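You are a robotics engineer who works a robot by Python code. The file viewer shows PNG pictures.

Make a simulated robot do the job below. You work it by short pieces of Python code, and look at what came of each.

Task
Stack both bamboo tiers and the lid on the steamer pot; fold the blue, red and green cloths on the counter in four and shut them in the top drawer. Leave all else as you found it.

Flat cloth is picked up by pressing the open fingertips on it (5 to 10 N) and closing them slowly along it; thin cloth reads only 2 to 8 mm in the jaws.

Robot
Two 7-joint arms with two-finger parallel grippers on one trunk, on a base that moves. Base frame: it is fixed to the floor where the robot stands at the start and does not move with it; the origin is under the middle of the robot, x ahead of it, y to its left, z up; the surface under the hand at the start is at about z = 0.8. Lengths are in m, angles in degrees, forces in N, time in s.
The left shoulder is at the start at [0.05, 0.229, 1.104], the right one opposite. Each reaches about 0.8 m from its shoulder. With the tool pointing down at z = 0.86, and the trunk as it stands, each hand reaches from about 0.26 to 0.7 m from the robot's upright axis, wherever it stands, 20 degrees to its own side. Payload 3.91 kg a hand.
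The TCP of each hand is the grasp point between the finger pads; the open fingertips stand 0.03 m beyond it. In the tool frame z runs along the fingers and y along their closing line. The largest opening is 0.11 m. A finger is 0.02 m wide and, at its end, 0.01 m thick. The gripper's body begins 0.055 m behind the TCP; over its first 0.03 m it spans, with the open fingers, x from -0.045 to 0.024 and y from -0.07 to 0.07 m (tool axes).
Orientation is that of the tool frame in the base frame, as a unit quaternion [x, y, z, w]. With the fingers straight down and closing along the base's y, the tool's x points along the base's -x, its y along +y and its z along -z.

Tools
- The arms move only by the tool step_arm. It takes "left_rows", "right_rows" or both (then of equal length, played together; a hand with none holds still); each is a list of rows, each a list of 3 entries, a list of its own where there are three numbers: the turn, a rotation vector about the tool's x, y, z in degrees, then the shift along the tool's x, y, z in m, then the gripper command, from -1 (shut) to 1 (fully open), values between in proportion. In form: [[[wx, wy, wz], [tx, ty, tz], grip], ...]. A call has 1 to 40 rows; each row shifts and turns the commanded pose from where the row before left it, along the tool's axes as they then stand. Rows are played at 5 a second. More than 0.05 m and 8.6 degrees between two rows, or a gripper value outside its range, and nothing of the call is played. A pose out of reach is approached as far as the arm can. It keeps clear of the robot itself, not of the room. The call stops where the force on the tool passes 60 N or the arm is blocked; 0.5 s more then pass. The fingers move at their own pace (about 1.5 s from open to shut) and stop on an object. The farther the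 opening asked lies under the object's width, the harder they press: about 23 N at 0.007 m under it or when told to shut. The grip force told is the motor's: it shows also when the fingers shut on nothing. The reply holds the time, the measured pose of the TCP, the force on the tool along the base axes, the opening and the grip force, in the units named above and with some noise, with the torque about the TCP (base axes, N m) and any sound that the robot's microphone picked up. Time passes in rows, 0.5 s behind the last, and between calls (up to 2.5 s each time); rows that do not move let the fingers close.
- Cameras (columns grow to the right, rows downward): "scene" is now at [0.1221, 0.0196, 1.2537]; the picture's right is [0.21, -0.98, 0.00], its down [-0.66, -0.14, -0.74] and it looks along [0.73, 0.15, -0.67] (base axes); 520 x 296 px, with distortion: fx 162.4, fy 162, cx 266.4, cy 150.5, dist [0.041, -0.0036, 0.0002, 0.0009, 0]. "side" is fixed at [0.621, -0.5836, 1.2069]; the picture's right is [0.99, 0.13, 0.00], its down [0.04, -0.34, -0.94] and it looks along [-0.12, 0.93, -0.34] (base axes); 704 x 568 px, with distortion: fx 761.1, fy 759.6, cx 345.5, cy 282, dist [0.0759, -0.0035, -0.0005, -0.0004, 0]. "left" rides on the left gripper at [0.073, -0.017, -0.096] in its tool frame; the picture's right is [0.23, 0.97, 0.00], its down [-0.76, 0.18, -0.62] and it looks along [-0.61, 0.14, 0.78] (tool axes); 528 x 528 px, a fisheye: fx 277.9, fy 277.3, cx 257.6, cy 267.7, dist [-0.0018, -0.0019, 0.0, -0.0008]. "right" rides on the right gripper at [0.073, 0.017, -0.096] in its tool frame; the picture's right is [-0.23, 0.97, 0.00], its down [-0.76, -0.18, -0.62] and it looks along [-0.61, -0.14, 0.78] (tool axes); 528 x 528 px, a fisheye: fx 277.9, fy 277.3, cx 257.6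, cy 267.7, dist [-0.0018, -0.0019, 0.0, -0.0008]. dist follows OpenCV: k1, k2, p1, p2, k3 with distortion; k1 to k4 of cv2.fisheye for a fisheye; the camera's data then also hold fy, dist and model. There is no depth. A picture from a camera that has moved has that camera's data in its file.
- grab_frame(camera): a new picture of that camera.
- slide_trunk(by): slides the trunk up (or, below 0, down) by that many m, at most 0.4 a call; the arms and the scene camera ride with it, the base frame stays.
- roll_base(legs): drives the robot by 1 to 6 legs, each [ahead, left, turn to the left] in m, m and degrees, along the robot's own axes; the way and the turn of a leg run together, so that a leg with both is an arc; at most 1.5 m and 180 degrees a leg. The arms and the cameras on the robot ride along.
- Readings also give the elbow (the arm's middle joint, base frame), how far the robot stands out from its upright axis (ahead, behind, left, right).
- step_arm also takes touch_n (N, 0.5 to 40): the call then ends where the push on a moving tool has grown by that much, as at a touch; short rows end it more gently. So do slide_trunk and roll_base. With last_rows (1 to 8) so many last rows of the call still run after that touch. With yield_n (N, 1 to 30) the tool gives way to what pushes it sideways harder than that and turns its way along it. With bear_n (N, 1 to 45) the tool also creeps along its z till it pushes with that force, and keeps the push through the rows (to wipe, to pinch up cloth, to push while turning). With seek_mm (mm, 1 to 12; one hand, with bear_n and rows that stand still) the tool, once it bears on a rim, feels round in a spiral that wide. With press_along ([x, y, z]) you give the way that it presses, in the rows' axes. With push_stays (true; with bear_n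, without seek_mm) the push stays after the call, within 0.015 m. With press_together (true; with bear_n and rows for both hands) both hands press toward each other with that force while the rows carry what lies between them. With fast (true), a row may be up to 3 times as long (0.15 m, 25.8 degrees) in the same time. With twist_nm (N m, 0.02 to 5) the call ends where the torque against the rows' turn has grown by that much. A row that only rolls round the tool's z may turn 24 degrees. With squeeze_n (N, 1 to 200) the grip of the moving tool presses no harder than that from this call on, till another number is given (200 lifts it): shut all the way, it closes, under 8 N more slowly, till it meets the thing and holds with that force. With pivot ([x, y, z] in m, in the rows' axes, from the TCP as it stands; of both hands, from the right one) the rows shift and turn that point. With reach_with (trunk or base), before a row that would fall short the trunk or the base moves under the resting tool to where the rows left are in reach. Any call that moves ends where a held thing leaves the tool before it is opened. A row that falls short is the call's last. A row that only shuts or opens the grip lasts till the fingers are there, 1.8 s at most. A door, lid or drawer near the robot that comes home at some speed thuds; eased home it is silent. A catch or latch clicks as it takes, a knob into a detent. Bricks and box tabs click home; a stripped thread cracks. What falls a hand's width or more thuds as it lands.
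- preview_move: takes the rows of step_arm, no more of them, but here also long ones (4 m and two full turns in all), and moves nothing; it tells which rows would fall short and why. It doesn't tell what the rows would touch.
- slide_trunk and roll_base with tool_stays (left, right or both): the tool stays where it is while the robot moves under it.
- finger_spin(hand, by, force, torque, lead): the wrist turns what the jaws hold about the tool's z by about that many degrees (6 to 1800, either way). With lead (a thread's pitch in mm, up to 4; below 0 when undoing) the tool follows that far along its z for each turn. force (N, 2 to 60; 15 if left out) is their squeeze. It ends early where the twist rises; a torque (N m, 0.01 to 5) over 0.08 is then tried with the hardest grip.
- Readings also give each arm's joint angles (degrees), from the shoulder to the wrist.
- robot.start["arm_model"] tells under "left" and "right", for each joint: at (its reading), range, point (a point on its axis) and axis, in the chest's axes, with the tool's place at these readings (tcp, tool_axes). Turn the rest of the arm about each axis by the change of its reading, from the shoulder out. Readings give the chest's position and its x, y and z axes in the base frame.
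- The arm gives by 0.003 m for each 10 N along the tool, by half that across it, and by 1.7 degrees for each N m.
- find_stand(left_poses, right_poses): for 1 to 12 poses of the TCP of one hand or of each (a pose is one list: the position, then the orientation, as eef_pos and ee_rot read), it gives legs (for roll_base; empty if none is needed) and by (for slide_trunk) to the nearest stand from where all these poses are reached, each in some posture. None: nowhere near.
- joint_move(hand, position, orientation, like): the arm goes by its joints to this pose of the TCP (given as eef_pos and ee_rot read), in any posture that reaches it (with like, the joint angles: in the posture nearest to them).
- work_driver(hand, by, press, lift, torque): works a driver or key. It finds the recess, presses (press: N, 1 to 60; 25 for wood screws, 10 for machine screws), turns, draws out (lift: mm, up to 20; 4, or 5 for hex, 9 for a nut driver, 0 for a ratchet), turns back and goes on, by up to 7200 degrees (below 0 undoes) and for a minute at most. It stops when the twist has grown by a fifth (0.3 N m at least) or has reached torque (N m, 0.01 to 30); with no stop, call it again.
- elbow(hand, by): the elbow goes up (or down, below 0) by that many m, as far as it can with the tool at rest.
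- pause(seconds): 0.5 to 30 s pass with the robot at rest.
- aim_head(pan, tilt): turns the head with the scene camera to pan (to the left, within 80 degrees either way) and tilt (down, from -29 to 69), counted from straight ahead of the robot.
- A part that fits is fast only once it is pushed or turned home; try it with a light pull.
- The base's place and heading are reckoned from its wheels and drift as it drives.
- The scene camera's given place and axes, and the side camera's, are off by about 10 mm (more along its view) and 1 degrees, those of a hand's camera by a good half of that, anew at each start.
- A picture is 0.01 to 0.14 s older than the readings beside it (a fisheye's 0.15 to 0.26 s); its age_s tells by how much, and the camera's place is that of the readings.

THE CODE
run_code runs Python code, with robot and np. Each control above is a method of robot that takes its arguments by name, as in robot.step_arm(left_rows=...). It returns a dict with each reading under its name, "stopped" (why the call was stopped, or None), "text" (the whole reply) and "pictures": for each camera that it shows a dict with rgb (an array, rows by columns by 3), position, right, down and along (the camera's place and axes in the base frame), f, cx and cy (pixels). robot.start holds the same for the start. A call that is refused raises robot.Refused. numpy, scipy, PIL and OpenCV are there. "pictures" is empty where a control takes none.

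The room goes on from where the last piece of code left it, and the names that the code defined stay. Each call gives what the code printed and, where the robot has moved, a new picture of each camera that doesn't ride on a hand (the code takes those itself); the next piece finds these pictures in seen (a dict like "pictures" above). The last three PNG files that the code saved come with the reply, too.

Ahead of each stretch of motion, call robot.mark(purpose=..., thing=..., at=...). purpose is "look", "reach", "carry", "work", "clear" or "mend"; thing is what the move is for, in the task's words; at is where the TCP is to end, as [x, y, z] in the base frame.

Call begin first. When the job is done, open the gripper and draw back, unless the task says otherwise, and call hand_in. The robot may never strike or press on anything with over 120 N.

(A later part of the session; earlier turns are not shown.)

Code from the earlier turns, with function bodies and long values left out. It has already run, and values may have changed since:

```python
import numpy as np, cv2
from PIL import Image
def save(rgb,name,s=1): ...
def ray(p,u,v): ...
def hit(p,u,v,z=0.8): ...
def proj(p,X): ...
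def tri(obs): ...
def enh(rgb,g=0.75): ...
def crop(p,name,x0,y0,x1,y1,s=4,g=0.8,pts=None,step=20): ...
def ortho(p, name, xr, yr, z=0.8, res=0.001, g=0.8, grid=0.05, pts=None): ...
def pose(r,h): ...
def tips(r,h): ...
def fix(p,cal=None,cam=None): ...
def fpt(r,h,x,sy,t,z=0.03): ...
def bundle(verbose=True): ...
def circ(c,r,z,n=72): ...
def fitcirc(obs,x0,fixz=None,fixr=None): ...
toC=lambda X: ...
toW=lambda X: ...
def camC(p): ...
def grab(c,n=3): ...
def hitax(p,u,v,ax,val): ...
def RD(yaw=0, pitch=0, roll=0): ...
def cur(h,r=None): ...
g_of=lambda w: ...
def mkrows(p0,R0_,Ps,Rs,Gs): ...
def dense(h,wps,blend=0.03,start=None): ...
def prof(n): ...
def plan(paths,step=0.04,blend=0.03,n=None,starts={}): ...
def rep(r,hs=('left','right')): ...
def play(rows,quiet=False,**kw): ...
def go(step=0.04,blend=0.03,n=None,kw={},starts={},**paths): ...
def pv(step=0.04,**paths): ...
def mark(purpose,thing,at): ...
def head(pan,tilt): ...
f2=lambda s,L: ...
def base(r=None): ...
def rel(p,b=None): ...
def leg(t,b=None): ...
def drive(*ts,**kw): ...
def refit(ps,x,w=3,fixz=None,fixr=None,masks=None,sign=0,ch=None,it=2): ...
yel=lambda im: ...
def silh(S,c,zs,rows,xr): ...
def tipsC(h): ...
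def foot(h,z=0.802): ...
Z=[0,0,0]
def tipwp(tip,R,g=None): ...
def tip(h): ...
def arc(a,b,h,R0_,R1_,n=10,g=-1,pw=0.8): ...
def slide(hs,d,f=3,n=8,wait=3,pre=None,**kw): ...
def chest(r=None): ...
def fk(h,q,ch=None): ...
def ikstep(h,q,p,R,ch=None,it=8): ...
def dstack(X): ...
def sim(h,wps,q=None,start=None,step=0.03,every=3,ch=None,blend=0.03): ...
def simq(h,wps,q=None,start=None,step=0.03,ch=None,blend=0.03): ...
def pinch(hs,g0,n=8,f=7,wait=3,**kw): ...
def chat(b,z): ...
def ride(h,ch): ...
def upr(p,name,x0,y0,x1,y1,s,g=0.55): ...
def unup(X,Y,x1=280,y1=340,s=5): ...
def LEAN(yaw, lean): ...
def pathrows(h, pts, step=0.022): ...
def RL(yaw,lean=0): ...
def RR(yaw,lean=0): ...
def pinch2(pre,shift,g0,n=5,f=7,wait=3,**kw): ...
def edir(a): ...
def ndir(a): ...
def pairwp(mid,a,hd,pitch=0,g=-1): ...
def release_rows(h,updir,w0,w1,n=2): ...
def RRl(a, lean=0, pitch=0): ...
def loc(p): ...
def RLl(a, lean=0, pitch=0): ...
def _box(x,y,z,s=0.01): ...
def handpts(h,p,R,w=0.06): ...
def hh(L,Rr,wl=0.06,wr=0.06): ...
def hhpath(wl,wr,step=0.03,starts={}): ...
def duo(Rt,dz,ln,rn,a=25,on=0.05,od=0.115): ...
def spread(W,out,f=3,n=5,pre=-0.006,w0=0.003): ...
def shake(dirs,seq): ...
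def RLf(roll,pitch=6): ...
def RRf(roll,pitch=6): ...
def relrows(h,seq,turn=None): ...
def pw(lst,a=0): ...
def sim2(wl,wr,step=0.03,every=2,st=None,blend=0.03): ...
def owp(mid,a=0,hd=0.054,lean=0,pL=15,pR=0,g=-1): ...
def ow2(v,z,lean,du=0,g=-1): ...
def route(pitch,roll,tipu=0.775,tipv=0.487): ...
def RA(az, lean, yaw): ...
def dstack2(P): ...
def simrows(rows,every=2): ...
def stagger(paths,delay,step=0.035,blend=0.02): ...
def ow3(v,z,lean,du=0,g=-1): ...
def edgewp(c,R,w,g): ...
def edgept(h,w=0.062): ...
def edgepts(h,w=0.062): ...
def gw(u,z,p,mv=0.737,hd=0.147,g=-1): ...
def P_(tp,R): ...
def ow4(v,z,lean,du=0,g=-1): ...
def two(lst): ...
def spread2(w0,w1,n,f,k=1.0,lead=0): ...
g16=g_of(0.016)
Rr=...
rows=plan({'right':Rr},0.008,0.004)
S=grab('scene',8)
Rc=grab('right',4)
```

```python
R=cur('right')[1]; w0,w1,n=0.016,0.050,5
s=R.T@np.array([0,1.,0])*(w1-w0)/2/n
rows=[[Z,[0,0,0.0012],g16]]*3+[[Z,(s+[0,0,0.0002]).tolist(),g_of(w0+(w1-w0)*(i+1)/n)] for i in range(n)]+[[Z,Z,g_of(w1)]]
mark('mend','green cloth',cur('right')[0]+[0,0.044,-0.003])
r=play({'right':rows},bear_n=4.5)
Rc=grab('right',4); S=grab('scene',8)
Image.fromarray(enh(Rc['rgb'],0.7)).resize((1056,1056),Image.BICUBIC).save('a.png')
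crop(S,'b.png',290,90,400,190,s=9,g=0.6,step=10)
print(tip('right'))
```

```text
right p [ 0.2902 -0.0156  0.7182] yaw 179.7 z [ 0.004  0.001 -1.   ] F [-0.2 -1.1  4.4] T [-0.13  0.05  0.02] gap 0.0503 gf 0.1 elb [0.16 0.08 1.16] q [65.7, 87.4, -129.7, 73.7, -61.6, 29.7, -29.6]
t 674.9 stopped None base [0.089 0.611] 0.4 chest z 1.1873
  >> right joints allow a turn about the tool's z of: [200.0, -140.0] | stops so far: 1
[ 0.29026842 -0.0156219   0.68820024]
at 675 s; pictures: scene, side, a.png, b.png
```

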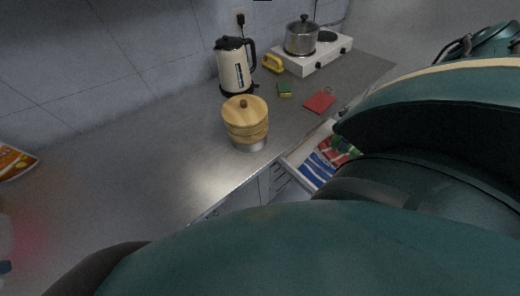

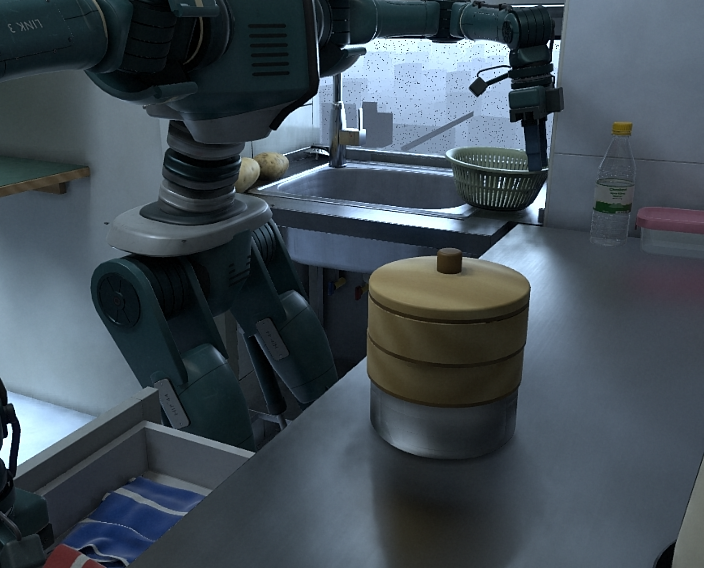

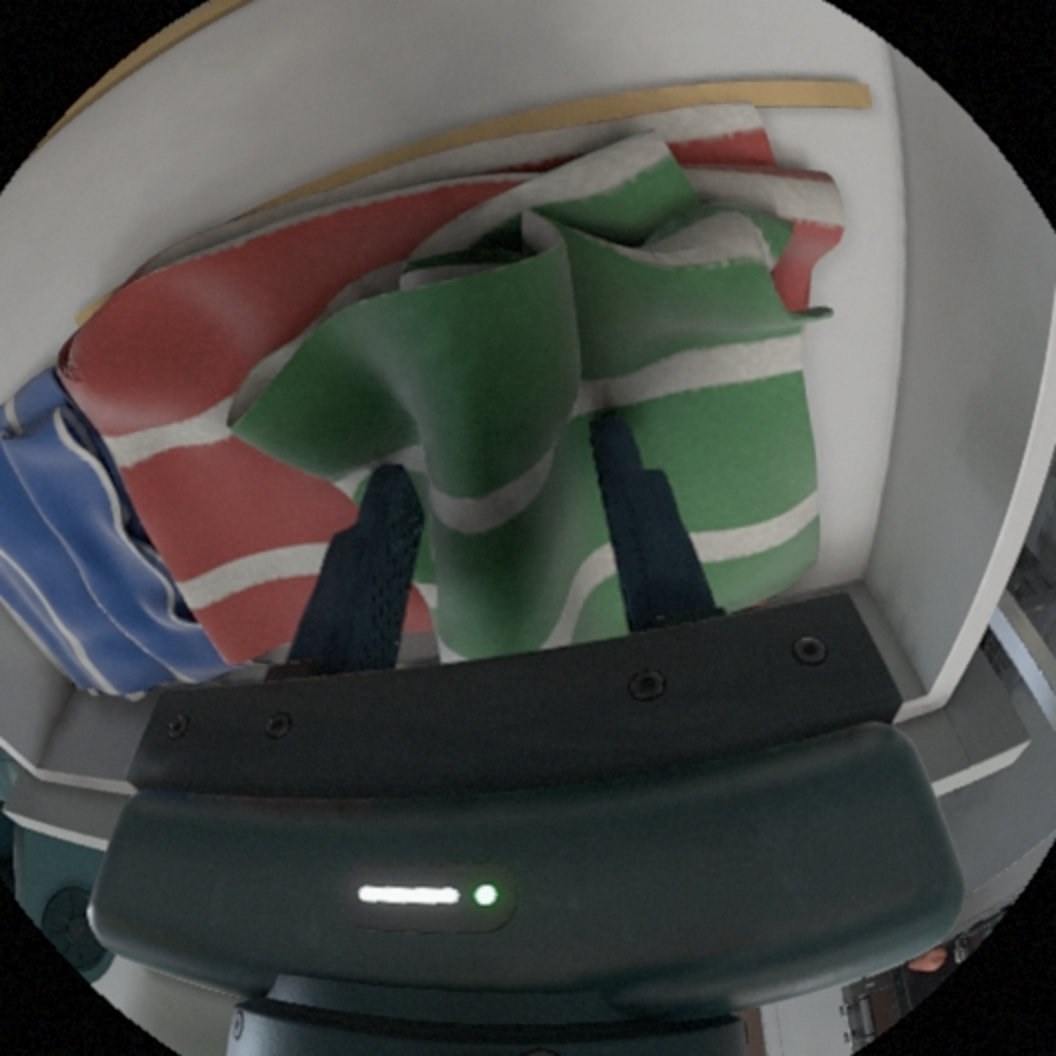

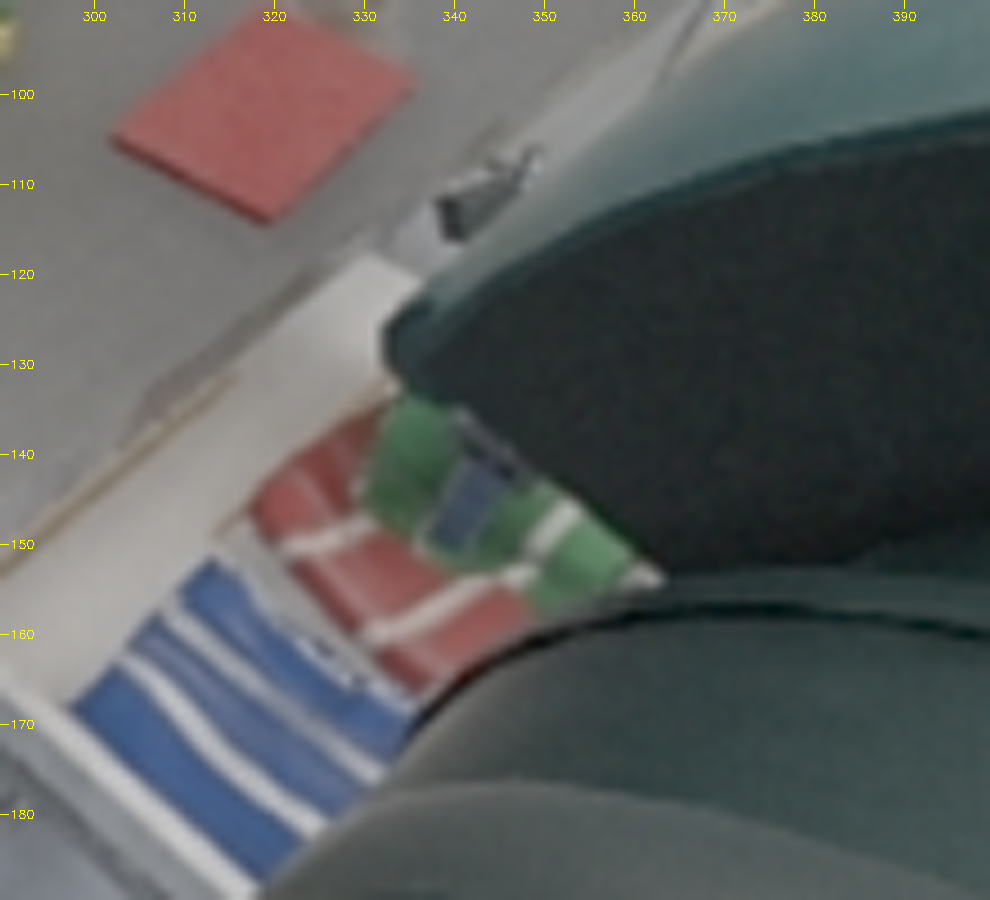

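```python
R=cur('right')[1]; w0,w1,n=0.050,0.080,5
s=R.T@np.array([0,1.,0])*(w1-w0)/2/n
rows=[[Z,(s+[0,0,0.0001]).tolist(),g_of(w0+(w1-w0)*(i+1)/n)] for i in range(n)]+[[Z,Z,g_of(w1)]]
r=play({'right':rows},bear_n=4.5)
Rc=grab('right',4); S=grab('scene',8)
Image.fromarray(enh(Rc['rgb'],0.7)).resize((1056,1056),Image.BICUBIC).save('a.png')
crop(S,'b.png',290,90,400,190,s=9,g=0.6,step=10)
print(tip('right'))
```

```text
right p [ 0.2899 -0.0015  0.7173] yaw 179.7 z [ 0.003 -0.004 -1.   ] F [ 0.1 -1.2  5.4] T [-0.36  0.06  0.02] gap 0.0799 gf 0.5 elb [0.16 0.08 1.17] q [66.2, 88.2, -129.5, 77.3, -68.0, 28.9, -23.1]
t 676.3 stopped None base [0.089 0.611] 0.4 chest z 1.1874
  >> right joints allow a turn about the tool's z of: [190.0, -150.0] | stops so far: 1
[ 0.28999947 -0.00164634  0.6873003 ]
at 676 s; pictures: scene, side, a.png, b.png
```

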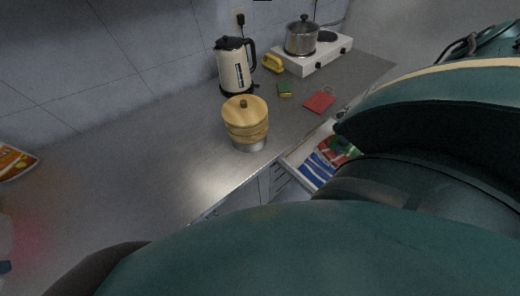

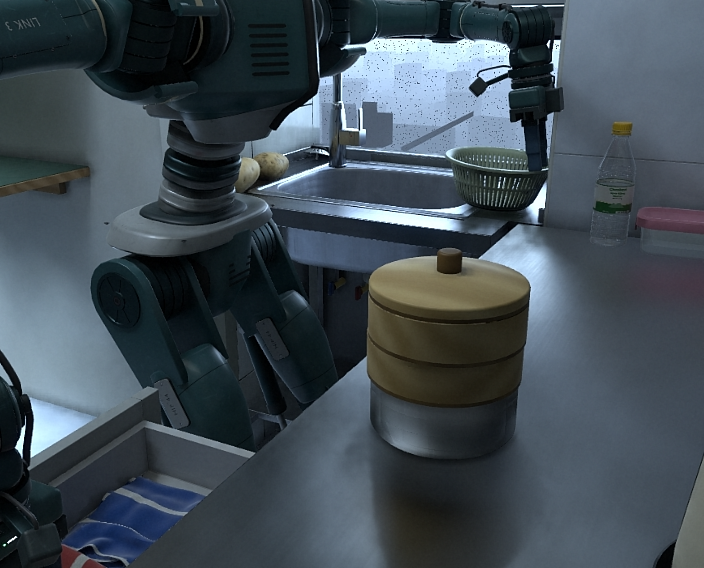

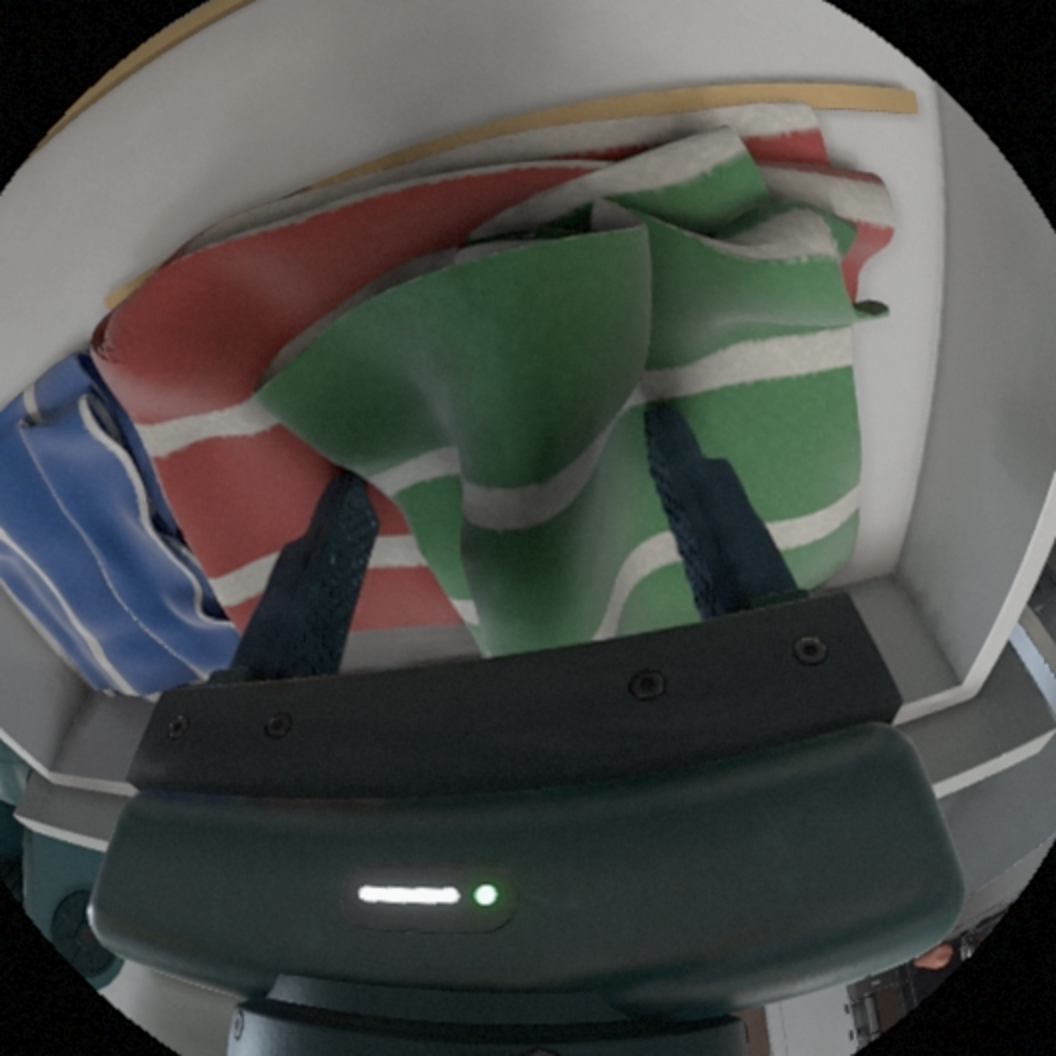

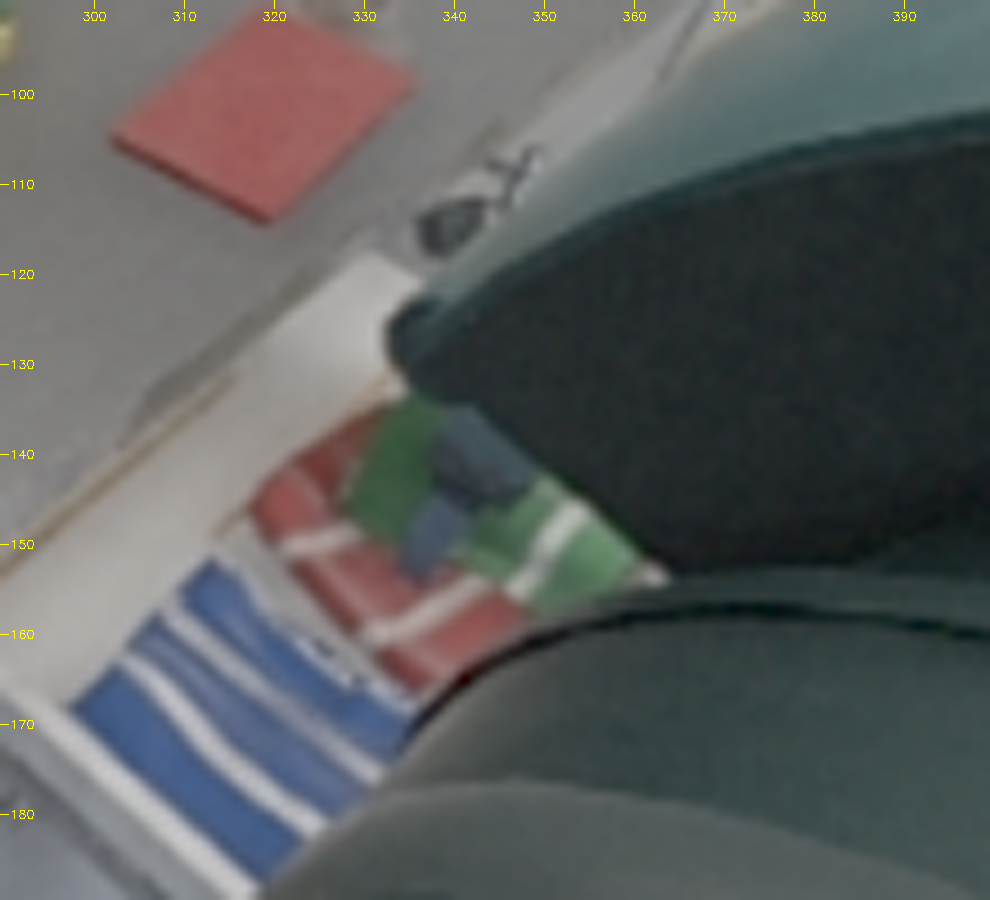

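```python
Rc=grab('right',8)
for nm,px in [('flap a',(186,241)),('flap b',(203,256)),('flap c',(216,282)),('flap d',(236,313)),('far corner',(129,197)),('ridge stripe',(255,255)),('ridge L',(232,250)),('ridge R foot',(318,197)),('near stripe foot',(335,270)),('near stripe up',(303,316))]:
    print(nm,[np.round(hit(Rc,*px,z=z),3).tolist() for z in (0.69,0.70,0.715,0.73,0.74)])
ortho(Rc,'a.png',(0.19,0.40),(-0.16,0.14),z=0.693,res=0.0003,grid=0.02,g=0.7)
```

```text
flap a [[0.298, 0.035, 0.69], [0.303, 0.031, 0.7], [0.312, 0.024, 0.715], [0.32, 0.018, 0.73], [0.325, 0.013, 0.74]]
flap b [[0.285, 0.029, 0.69], [0.292, 0.026, 0.7], [0.302, 0.02, 0.715], [0.311, 0.014, 0.73], [0.318, 0.01, 0.74]]
flap c [[0.265, 0.028, 0.69], [0.273, 0.025, 0.7], [0.285, 0.019, 0.715], [0.297, 0.013, 0.73], [0.305, 0.009, 0.74]]
flap d [[0.234, 0.024, 0.69], [0.245, 0.021, 0.7], [0.261, 0.015, 0.715], [0.276, 0.01, 0.73], [0.287, 0.007, 0.74]]
far corner [[0.332, 0.056, 0.69], [0.335, 0.05, 0.7], [0.339, 0.041, 0.715], [0.344, 0.032, 0.73], [0.347, 0.026, 0.74]]
ridge stripe [[0.279, 0.0, 0.69], [0.286, -0.001, 0.7], [0.297, -0.004, 0.715], [0.307, -0.006, 0.73], [0.314, -0.008, 0.74]]
ridge L [[0.285, 0.012, 0.69], [0.292, 0.009, 0.7], [0.302, 0.006, 0.715], [0.311, 0.002, 0.73], [0.318, -0.001, 0.74]]
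ridge R foot [[0.307, -0.039, 0.69], [0.312, -0.038, 0.7], [0.319, -0.036, 0.715], [0.326, -0.034, 0.73], [0.331, -0.032, 0.74]]
near stripe foot [[0.257, -0.045, 0.69], [0.265, -0.043, 0.7], [0.279, -0.04, 0.715], [0.292, -0.037, 0.73], [0.301, -0.035, 0.74]]
near stripe up [[0.22, -0.02, 0.69], [0.232, -0.02, 0.7], [0.249, -0.02, 0.715], [0.266, -0.02, 0.73], [0.278, -0.021, 0.74]]
at 676 s; pictures: a.png
```

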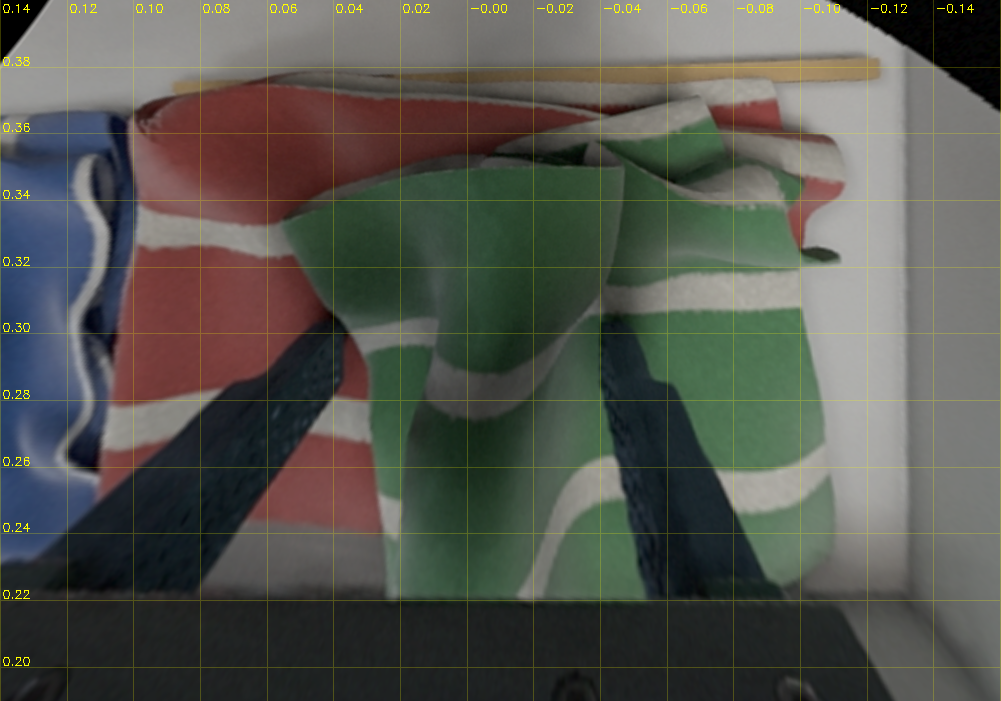

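```python
g32=g_of(0.032)
Rr=[tipwp((0.290,-0.003,0.706),RRl(0,0,0),g_of(0.079)),tipwp((0.290,-0.016,0.706),RRl(0,0,0),g_of(0.056)),tipwp((0.290,-0.030,0.701),RRl(0,-0.5,0),g32),tipwp((0.290,-0.030,0.689),RRl(0,-0.5,0),g32)]
rows=plan({'right':Rr},0.008,0.003); print(len(rows['right']))
mark('mend','green cloth',Rr[-1][0])
r=play(rows)
Rc=grab('right',4)
Image.fromarray(enh(Rc['rgb'],0.7)).resize((1056,1056),Image.BICUBIC).save('a.png')
print(tip('right'))
```

```text
10
right p [ 0.2911 -0.0276  0.7197] yaw -179.7 z [ 0.004  0.001 -1.   ] F [0.4 1.2 5.3] T [0.   0.04 0.02] gap 0.0318 gf 0.5 elb [0.17 0.08 1.16] q [64.2, 86.5, -128.6, 70.4, -57.0, 30.8, -34.8]
t 679.1 stopped None base [0.089 0.611] 0.4 chest z 1.1873
  >> right joints allow a turn about the tool's z of: [210.0, -140.0] | stops so far: 1
[ 0.29118385 -0.02755033  0.68970024]
at 679 s; pictures: scene, side, a.png
```

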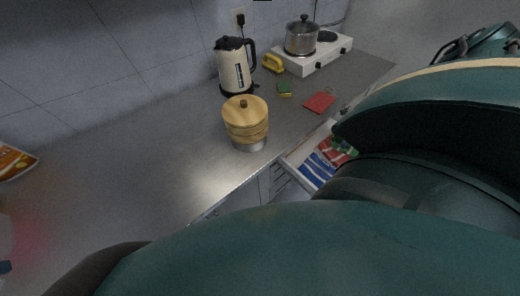

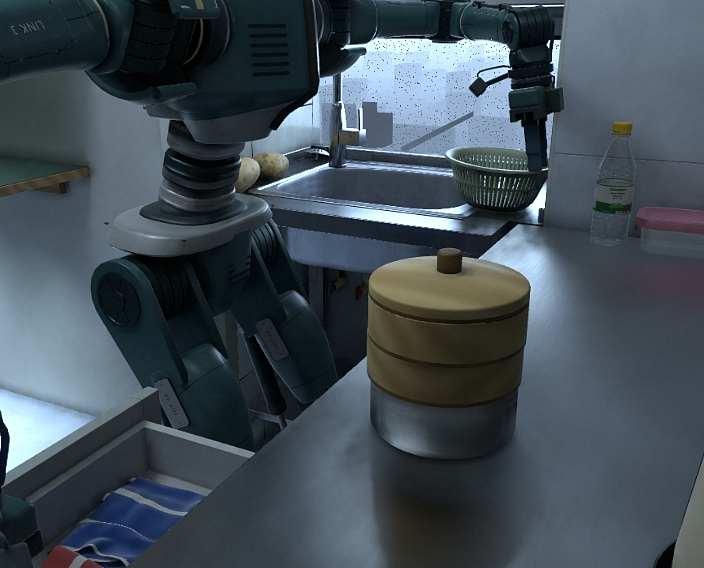

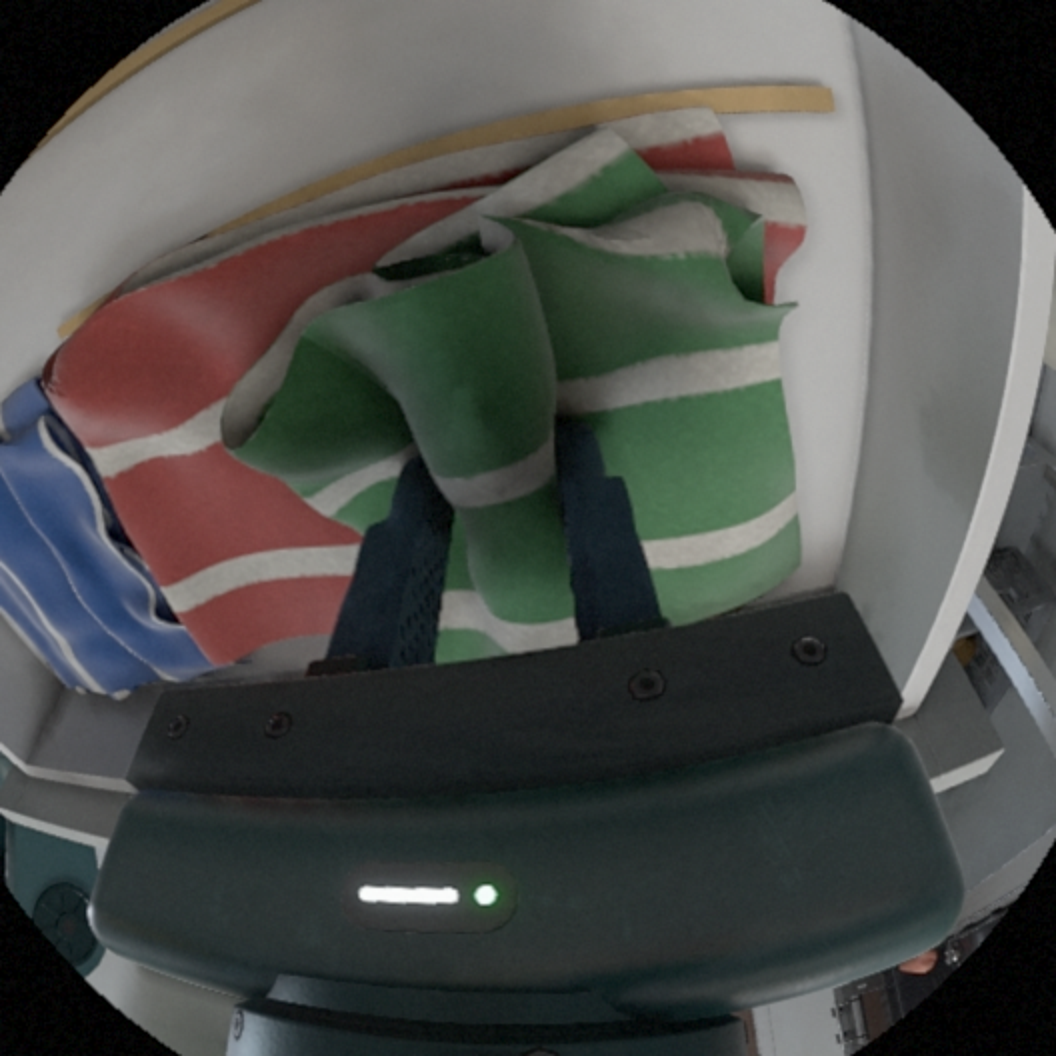

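```python
def stroke(w0,w1,n,f=5,k=1.0):
    R=cur('right')[1]; s=R.T@np.array([0,k,0])*(w1-w0)/2/n
    rows=[[Z,(s+[0,0,0.0001]).tolist(),g_of(w0+(w1-w0)*(i+1)/n)] for i in range(n)]+[[Z,Z,g_of(w1)]]
    return play({'right':rows},bear_n=f)
mark('mend','green cloth',cur('right')[0]+[0,0.033,0])
r=stroke(0.032,0.068,5)
Rc=grab('right',4)
Image.fromarray(enh(Rc['rgb'],0.7)).resize((1056,1056),Image.BICUBIC).save('a.png')
ortho(Rc,'b.png',(0.19,0.40),(-0.16,0.14),z=0.693,res=0.0003,grid=0.02,g=0.7)
print(tip('right'))
```

```text
right p [ 0.2905 -0.0109  0.7192] yaw -179.9 z [ 0.003 -0.004 -1.   ] F [ 0.3 -1.1  4.5] T [-0.01  0.04  0.02] gap 0.067 gf 0.1 elb [0.16 0.08 1.17] q [65.2, 88.0, -128.4, 75.3, -64.9, 29.7, -27.0]
t 680.6 stopped None base [0.089 0.611] 0.4 chest z 1.1873
  >> right joints allow a turn about the tool's z of: [200.0, -140.0] | stops so far: 1
[ 0.29060644 -0.01102278  0.6892003 ]
at 681 s; pictures: scene, side, a.png, b.png
```

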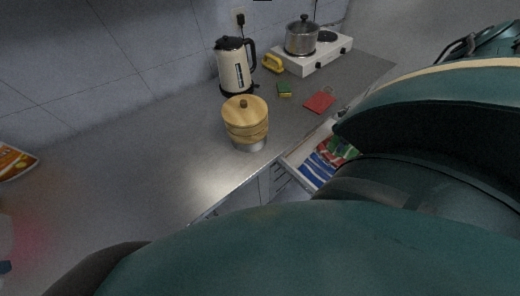

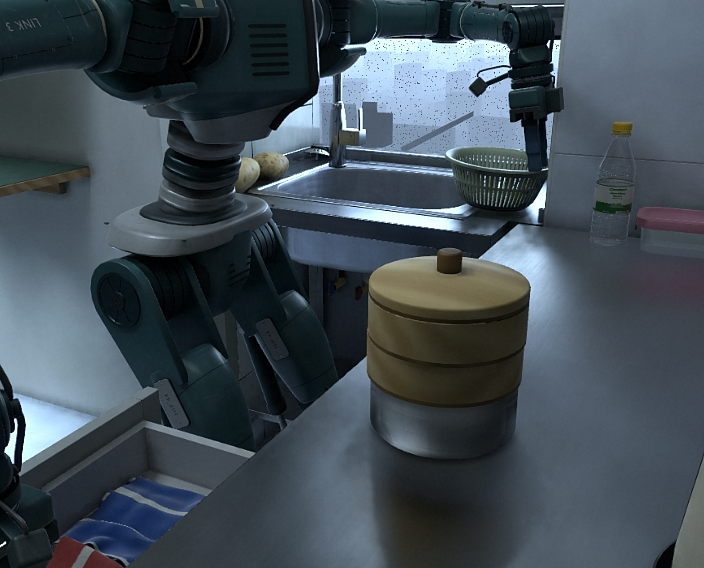

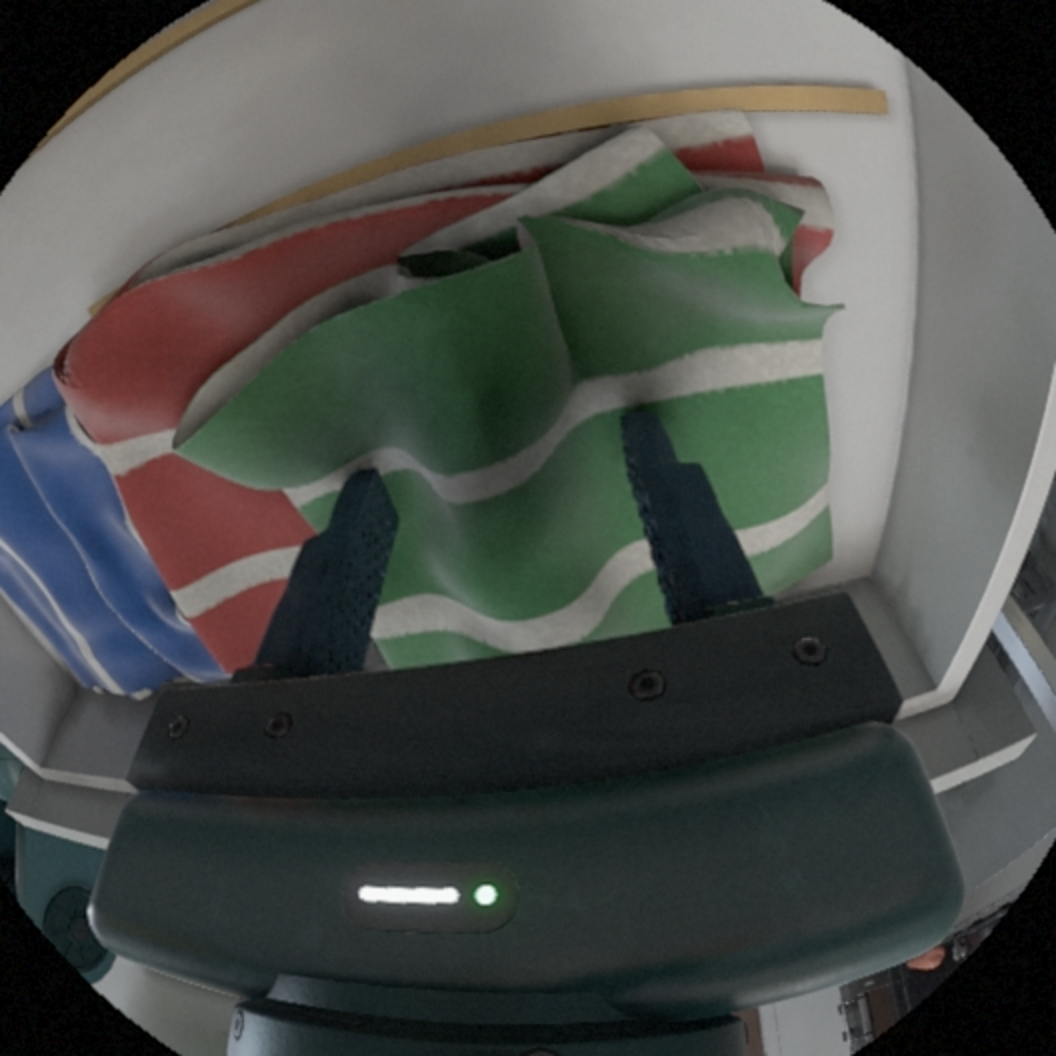

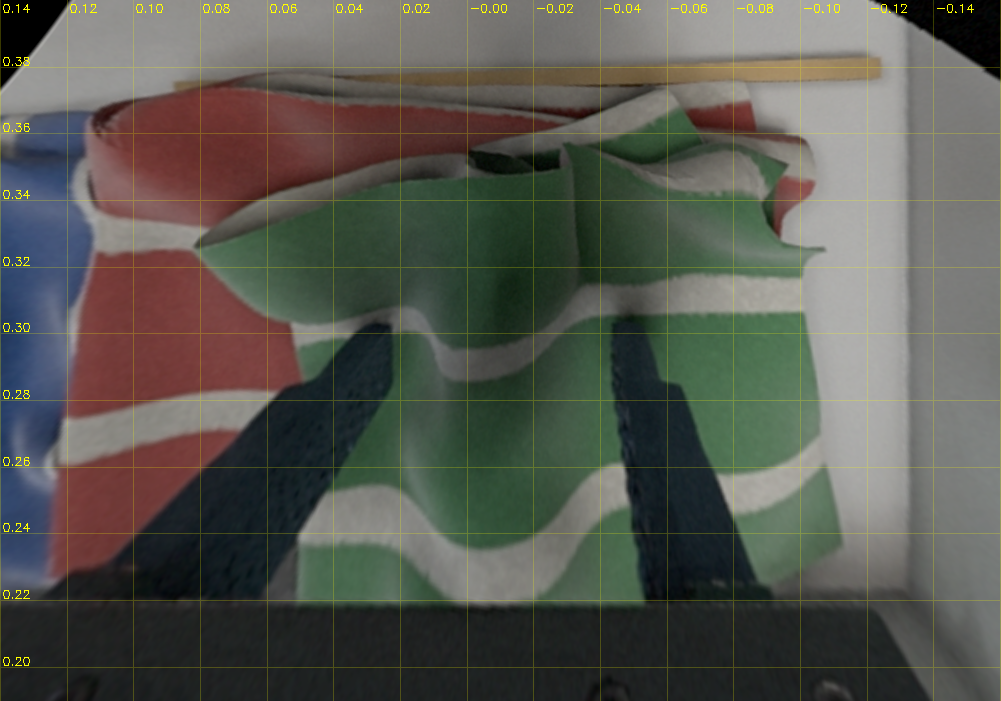

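```python
R=cur('right')[1]
rv=R.T@np.array([1.1,0,0])   # about +u: the +v finger rises
w0,w1,n=0.068,0.099,5
s=R.T@np.array([0,1.,0])*(w1-w0)/2/n
rows=[[rv.tolist(),[0,0,0.0002],g_of(w0)]]+[[Z,(s+[0,0,0.0001]).tolist(),g_of(w0+(w1-w0)*(i+1)/n)] for i in range(n)]+[[Z,Z,g_of(w1)]]
r=play({'right':rows},bear_n=5)
Rc=grab('right',4)
Image.fromarray(enh(Rc['rgb'],0.7)).resize((1056,1056),Image.BICUBIC).save('a.png')
ortho(Rc,'b.png',(0.19,0.40),(-0.16,0.14),z=0.693,res=0.0003,grid=0.02,g=0.7)
print(tip('right'))
```

```text
right p [0.2906 0.005  0.719 ] yaw -179.8 z [ 0.004  0.009 -1.   ] F [ 0.3 -1.   5.3] T [-0.14  0.06  0.04] gap 0.0992 gf 0.0 elb [0.16 0.08 1.17] q [65.3, 88.8, -127.9, 78.6, -69.0, 29.3, -22.8]
t 682.5 stopped None base [0.089 0.611] 0.4 chest z 1.1873
  >> right joints allow a turn about the tool's z of: [190.0, -140.0] | stops so far: 1
[0.29071524 0.00527065 0.6890015 ]
at 682 s; pictures: scene, side, a.png, b.png
```

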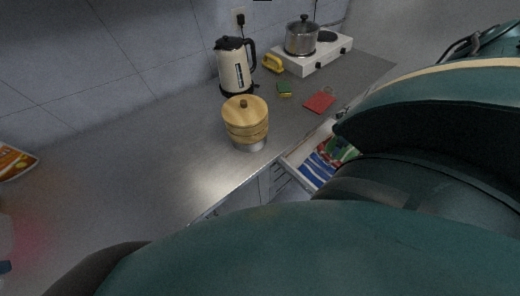

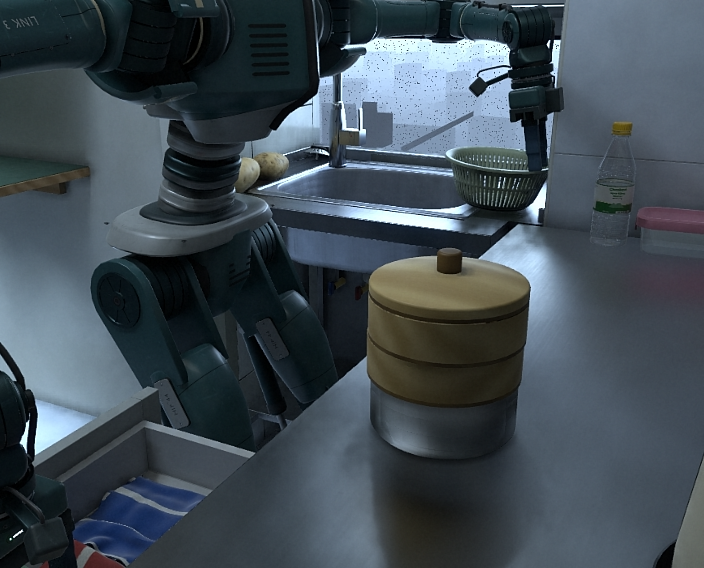

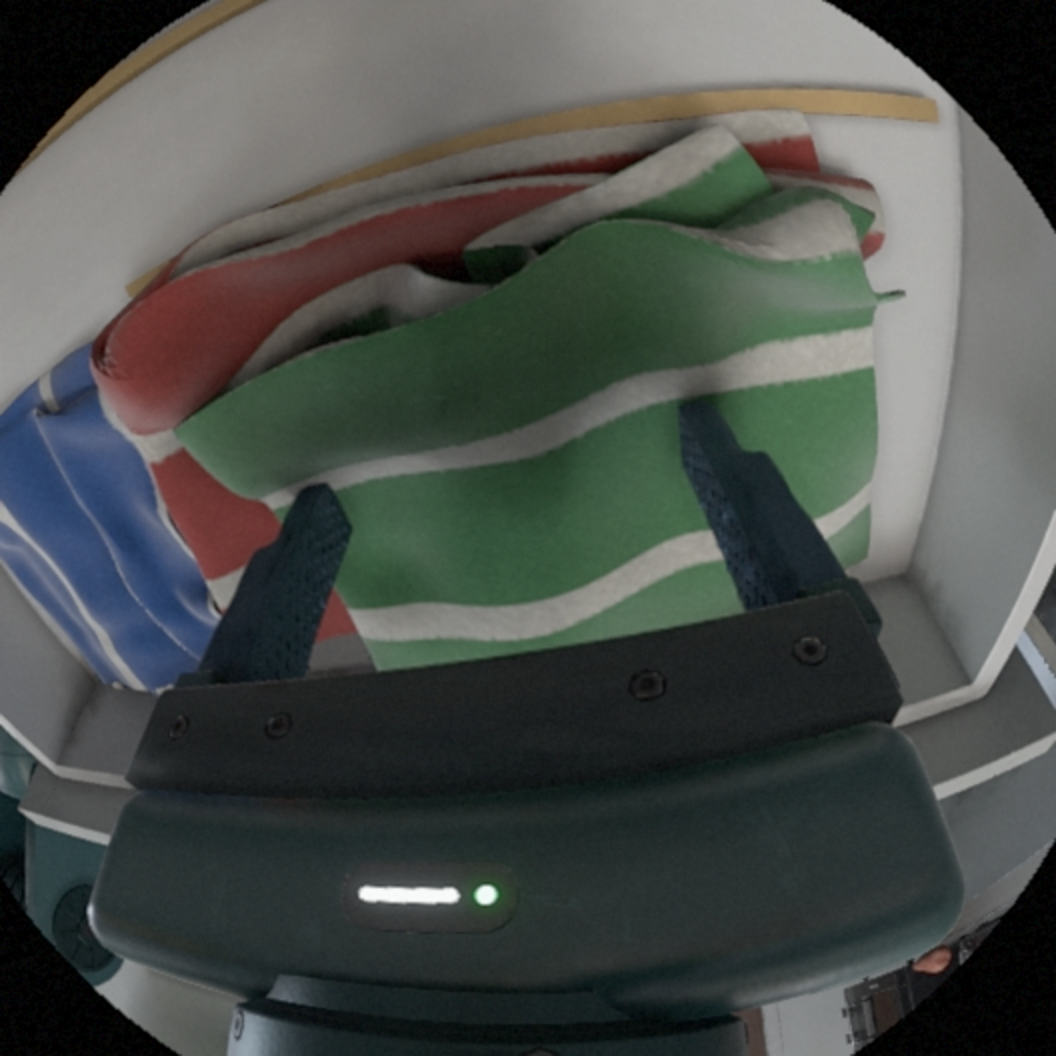

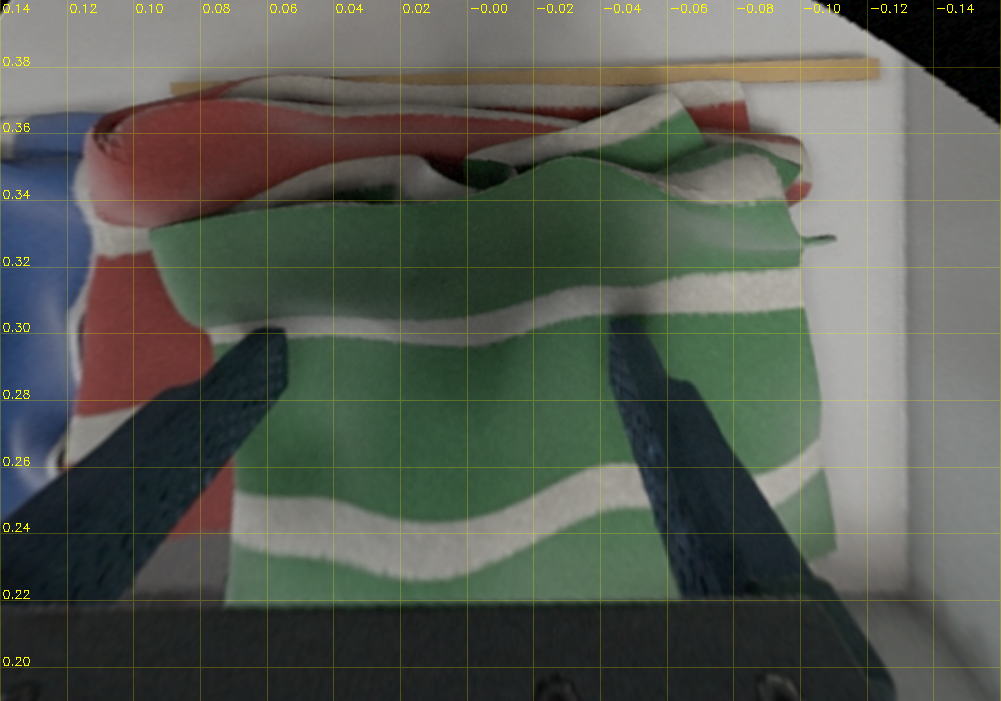

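```python
Rr=[tipwp((0.291,0.005,0.735),RRl(0,0,0),g_of(0.099)),tipwp((0.291,0.012,0.80),RRl(0,0,0),g_of(0.099))]
rows=plan({'right':Rr},0.025,0.02)
mark('clear','green cloth',Rr[-1][0])
r=play(rows)
Rc=grab('right',6); S=grab('scene',8); SD=grab('side',4)
Rc1=Rc
Image.fromarray(enh(Rc['rgb'],0.7)).resize((1056,1056),Image.BICUBIC).save('a.png')
ortho(Rc,'b.png',(0.17,0.44),(-0.18,0.30),z=0.693,res=0.0004,grid=0.02,g=0.7)
crop(S,'c.png',290,100,400,200,s=9,g=0.6,step=10)
```

```text
right p [0.2914 0.0122 0.8287] yaw -179.8 z [ 0.003  0.009 -1.   ] F [0.4 0.5 0. ] T [-0.07  0.05  0.02] gap 0.0992 gf 0.0 elb [0.07 0.08 1.21] q [69.0, 107.1, -108.8, 95.7, -86.2, 50.8, -14.1]
t 684.2 stopped None base [0.089 0.611] 0.4 chest z 1.1873
  >> right joints allow a turn about the tool's z of: [180.0, -150.0] | stops so far: 1
at 684 s; pictures: scene, side, a.png, b.png, c.png
```

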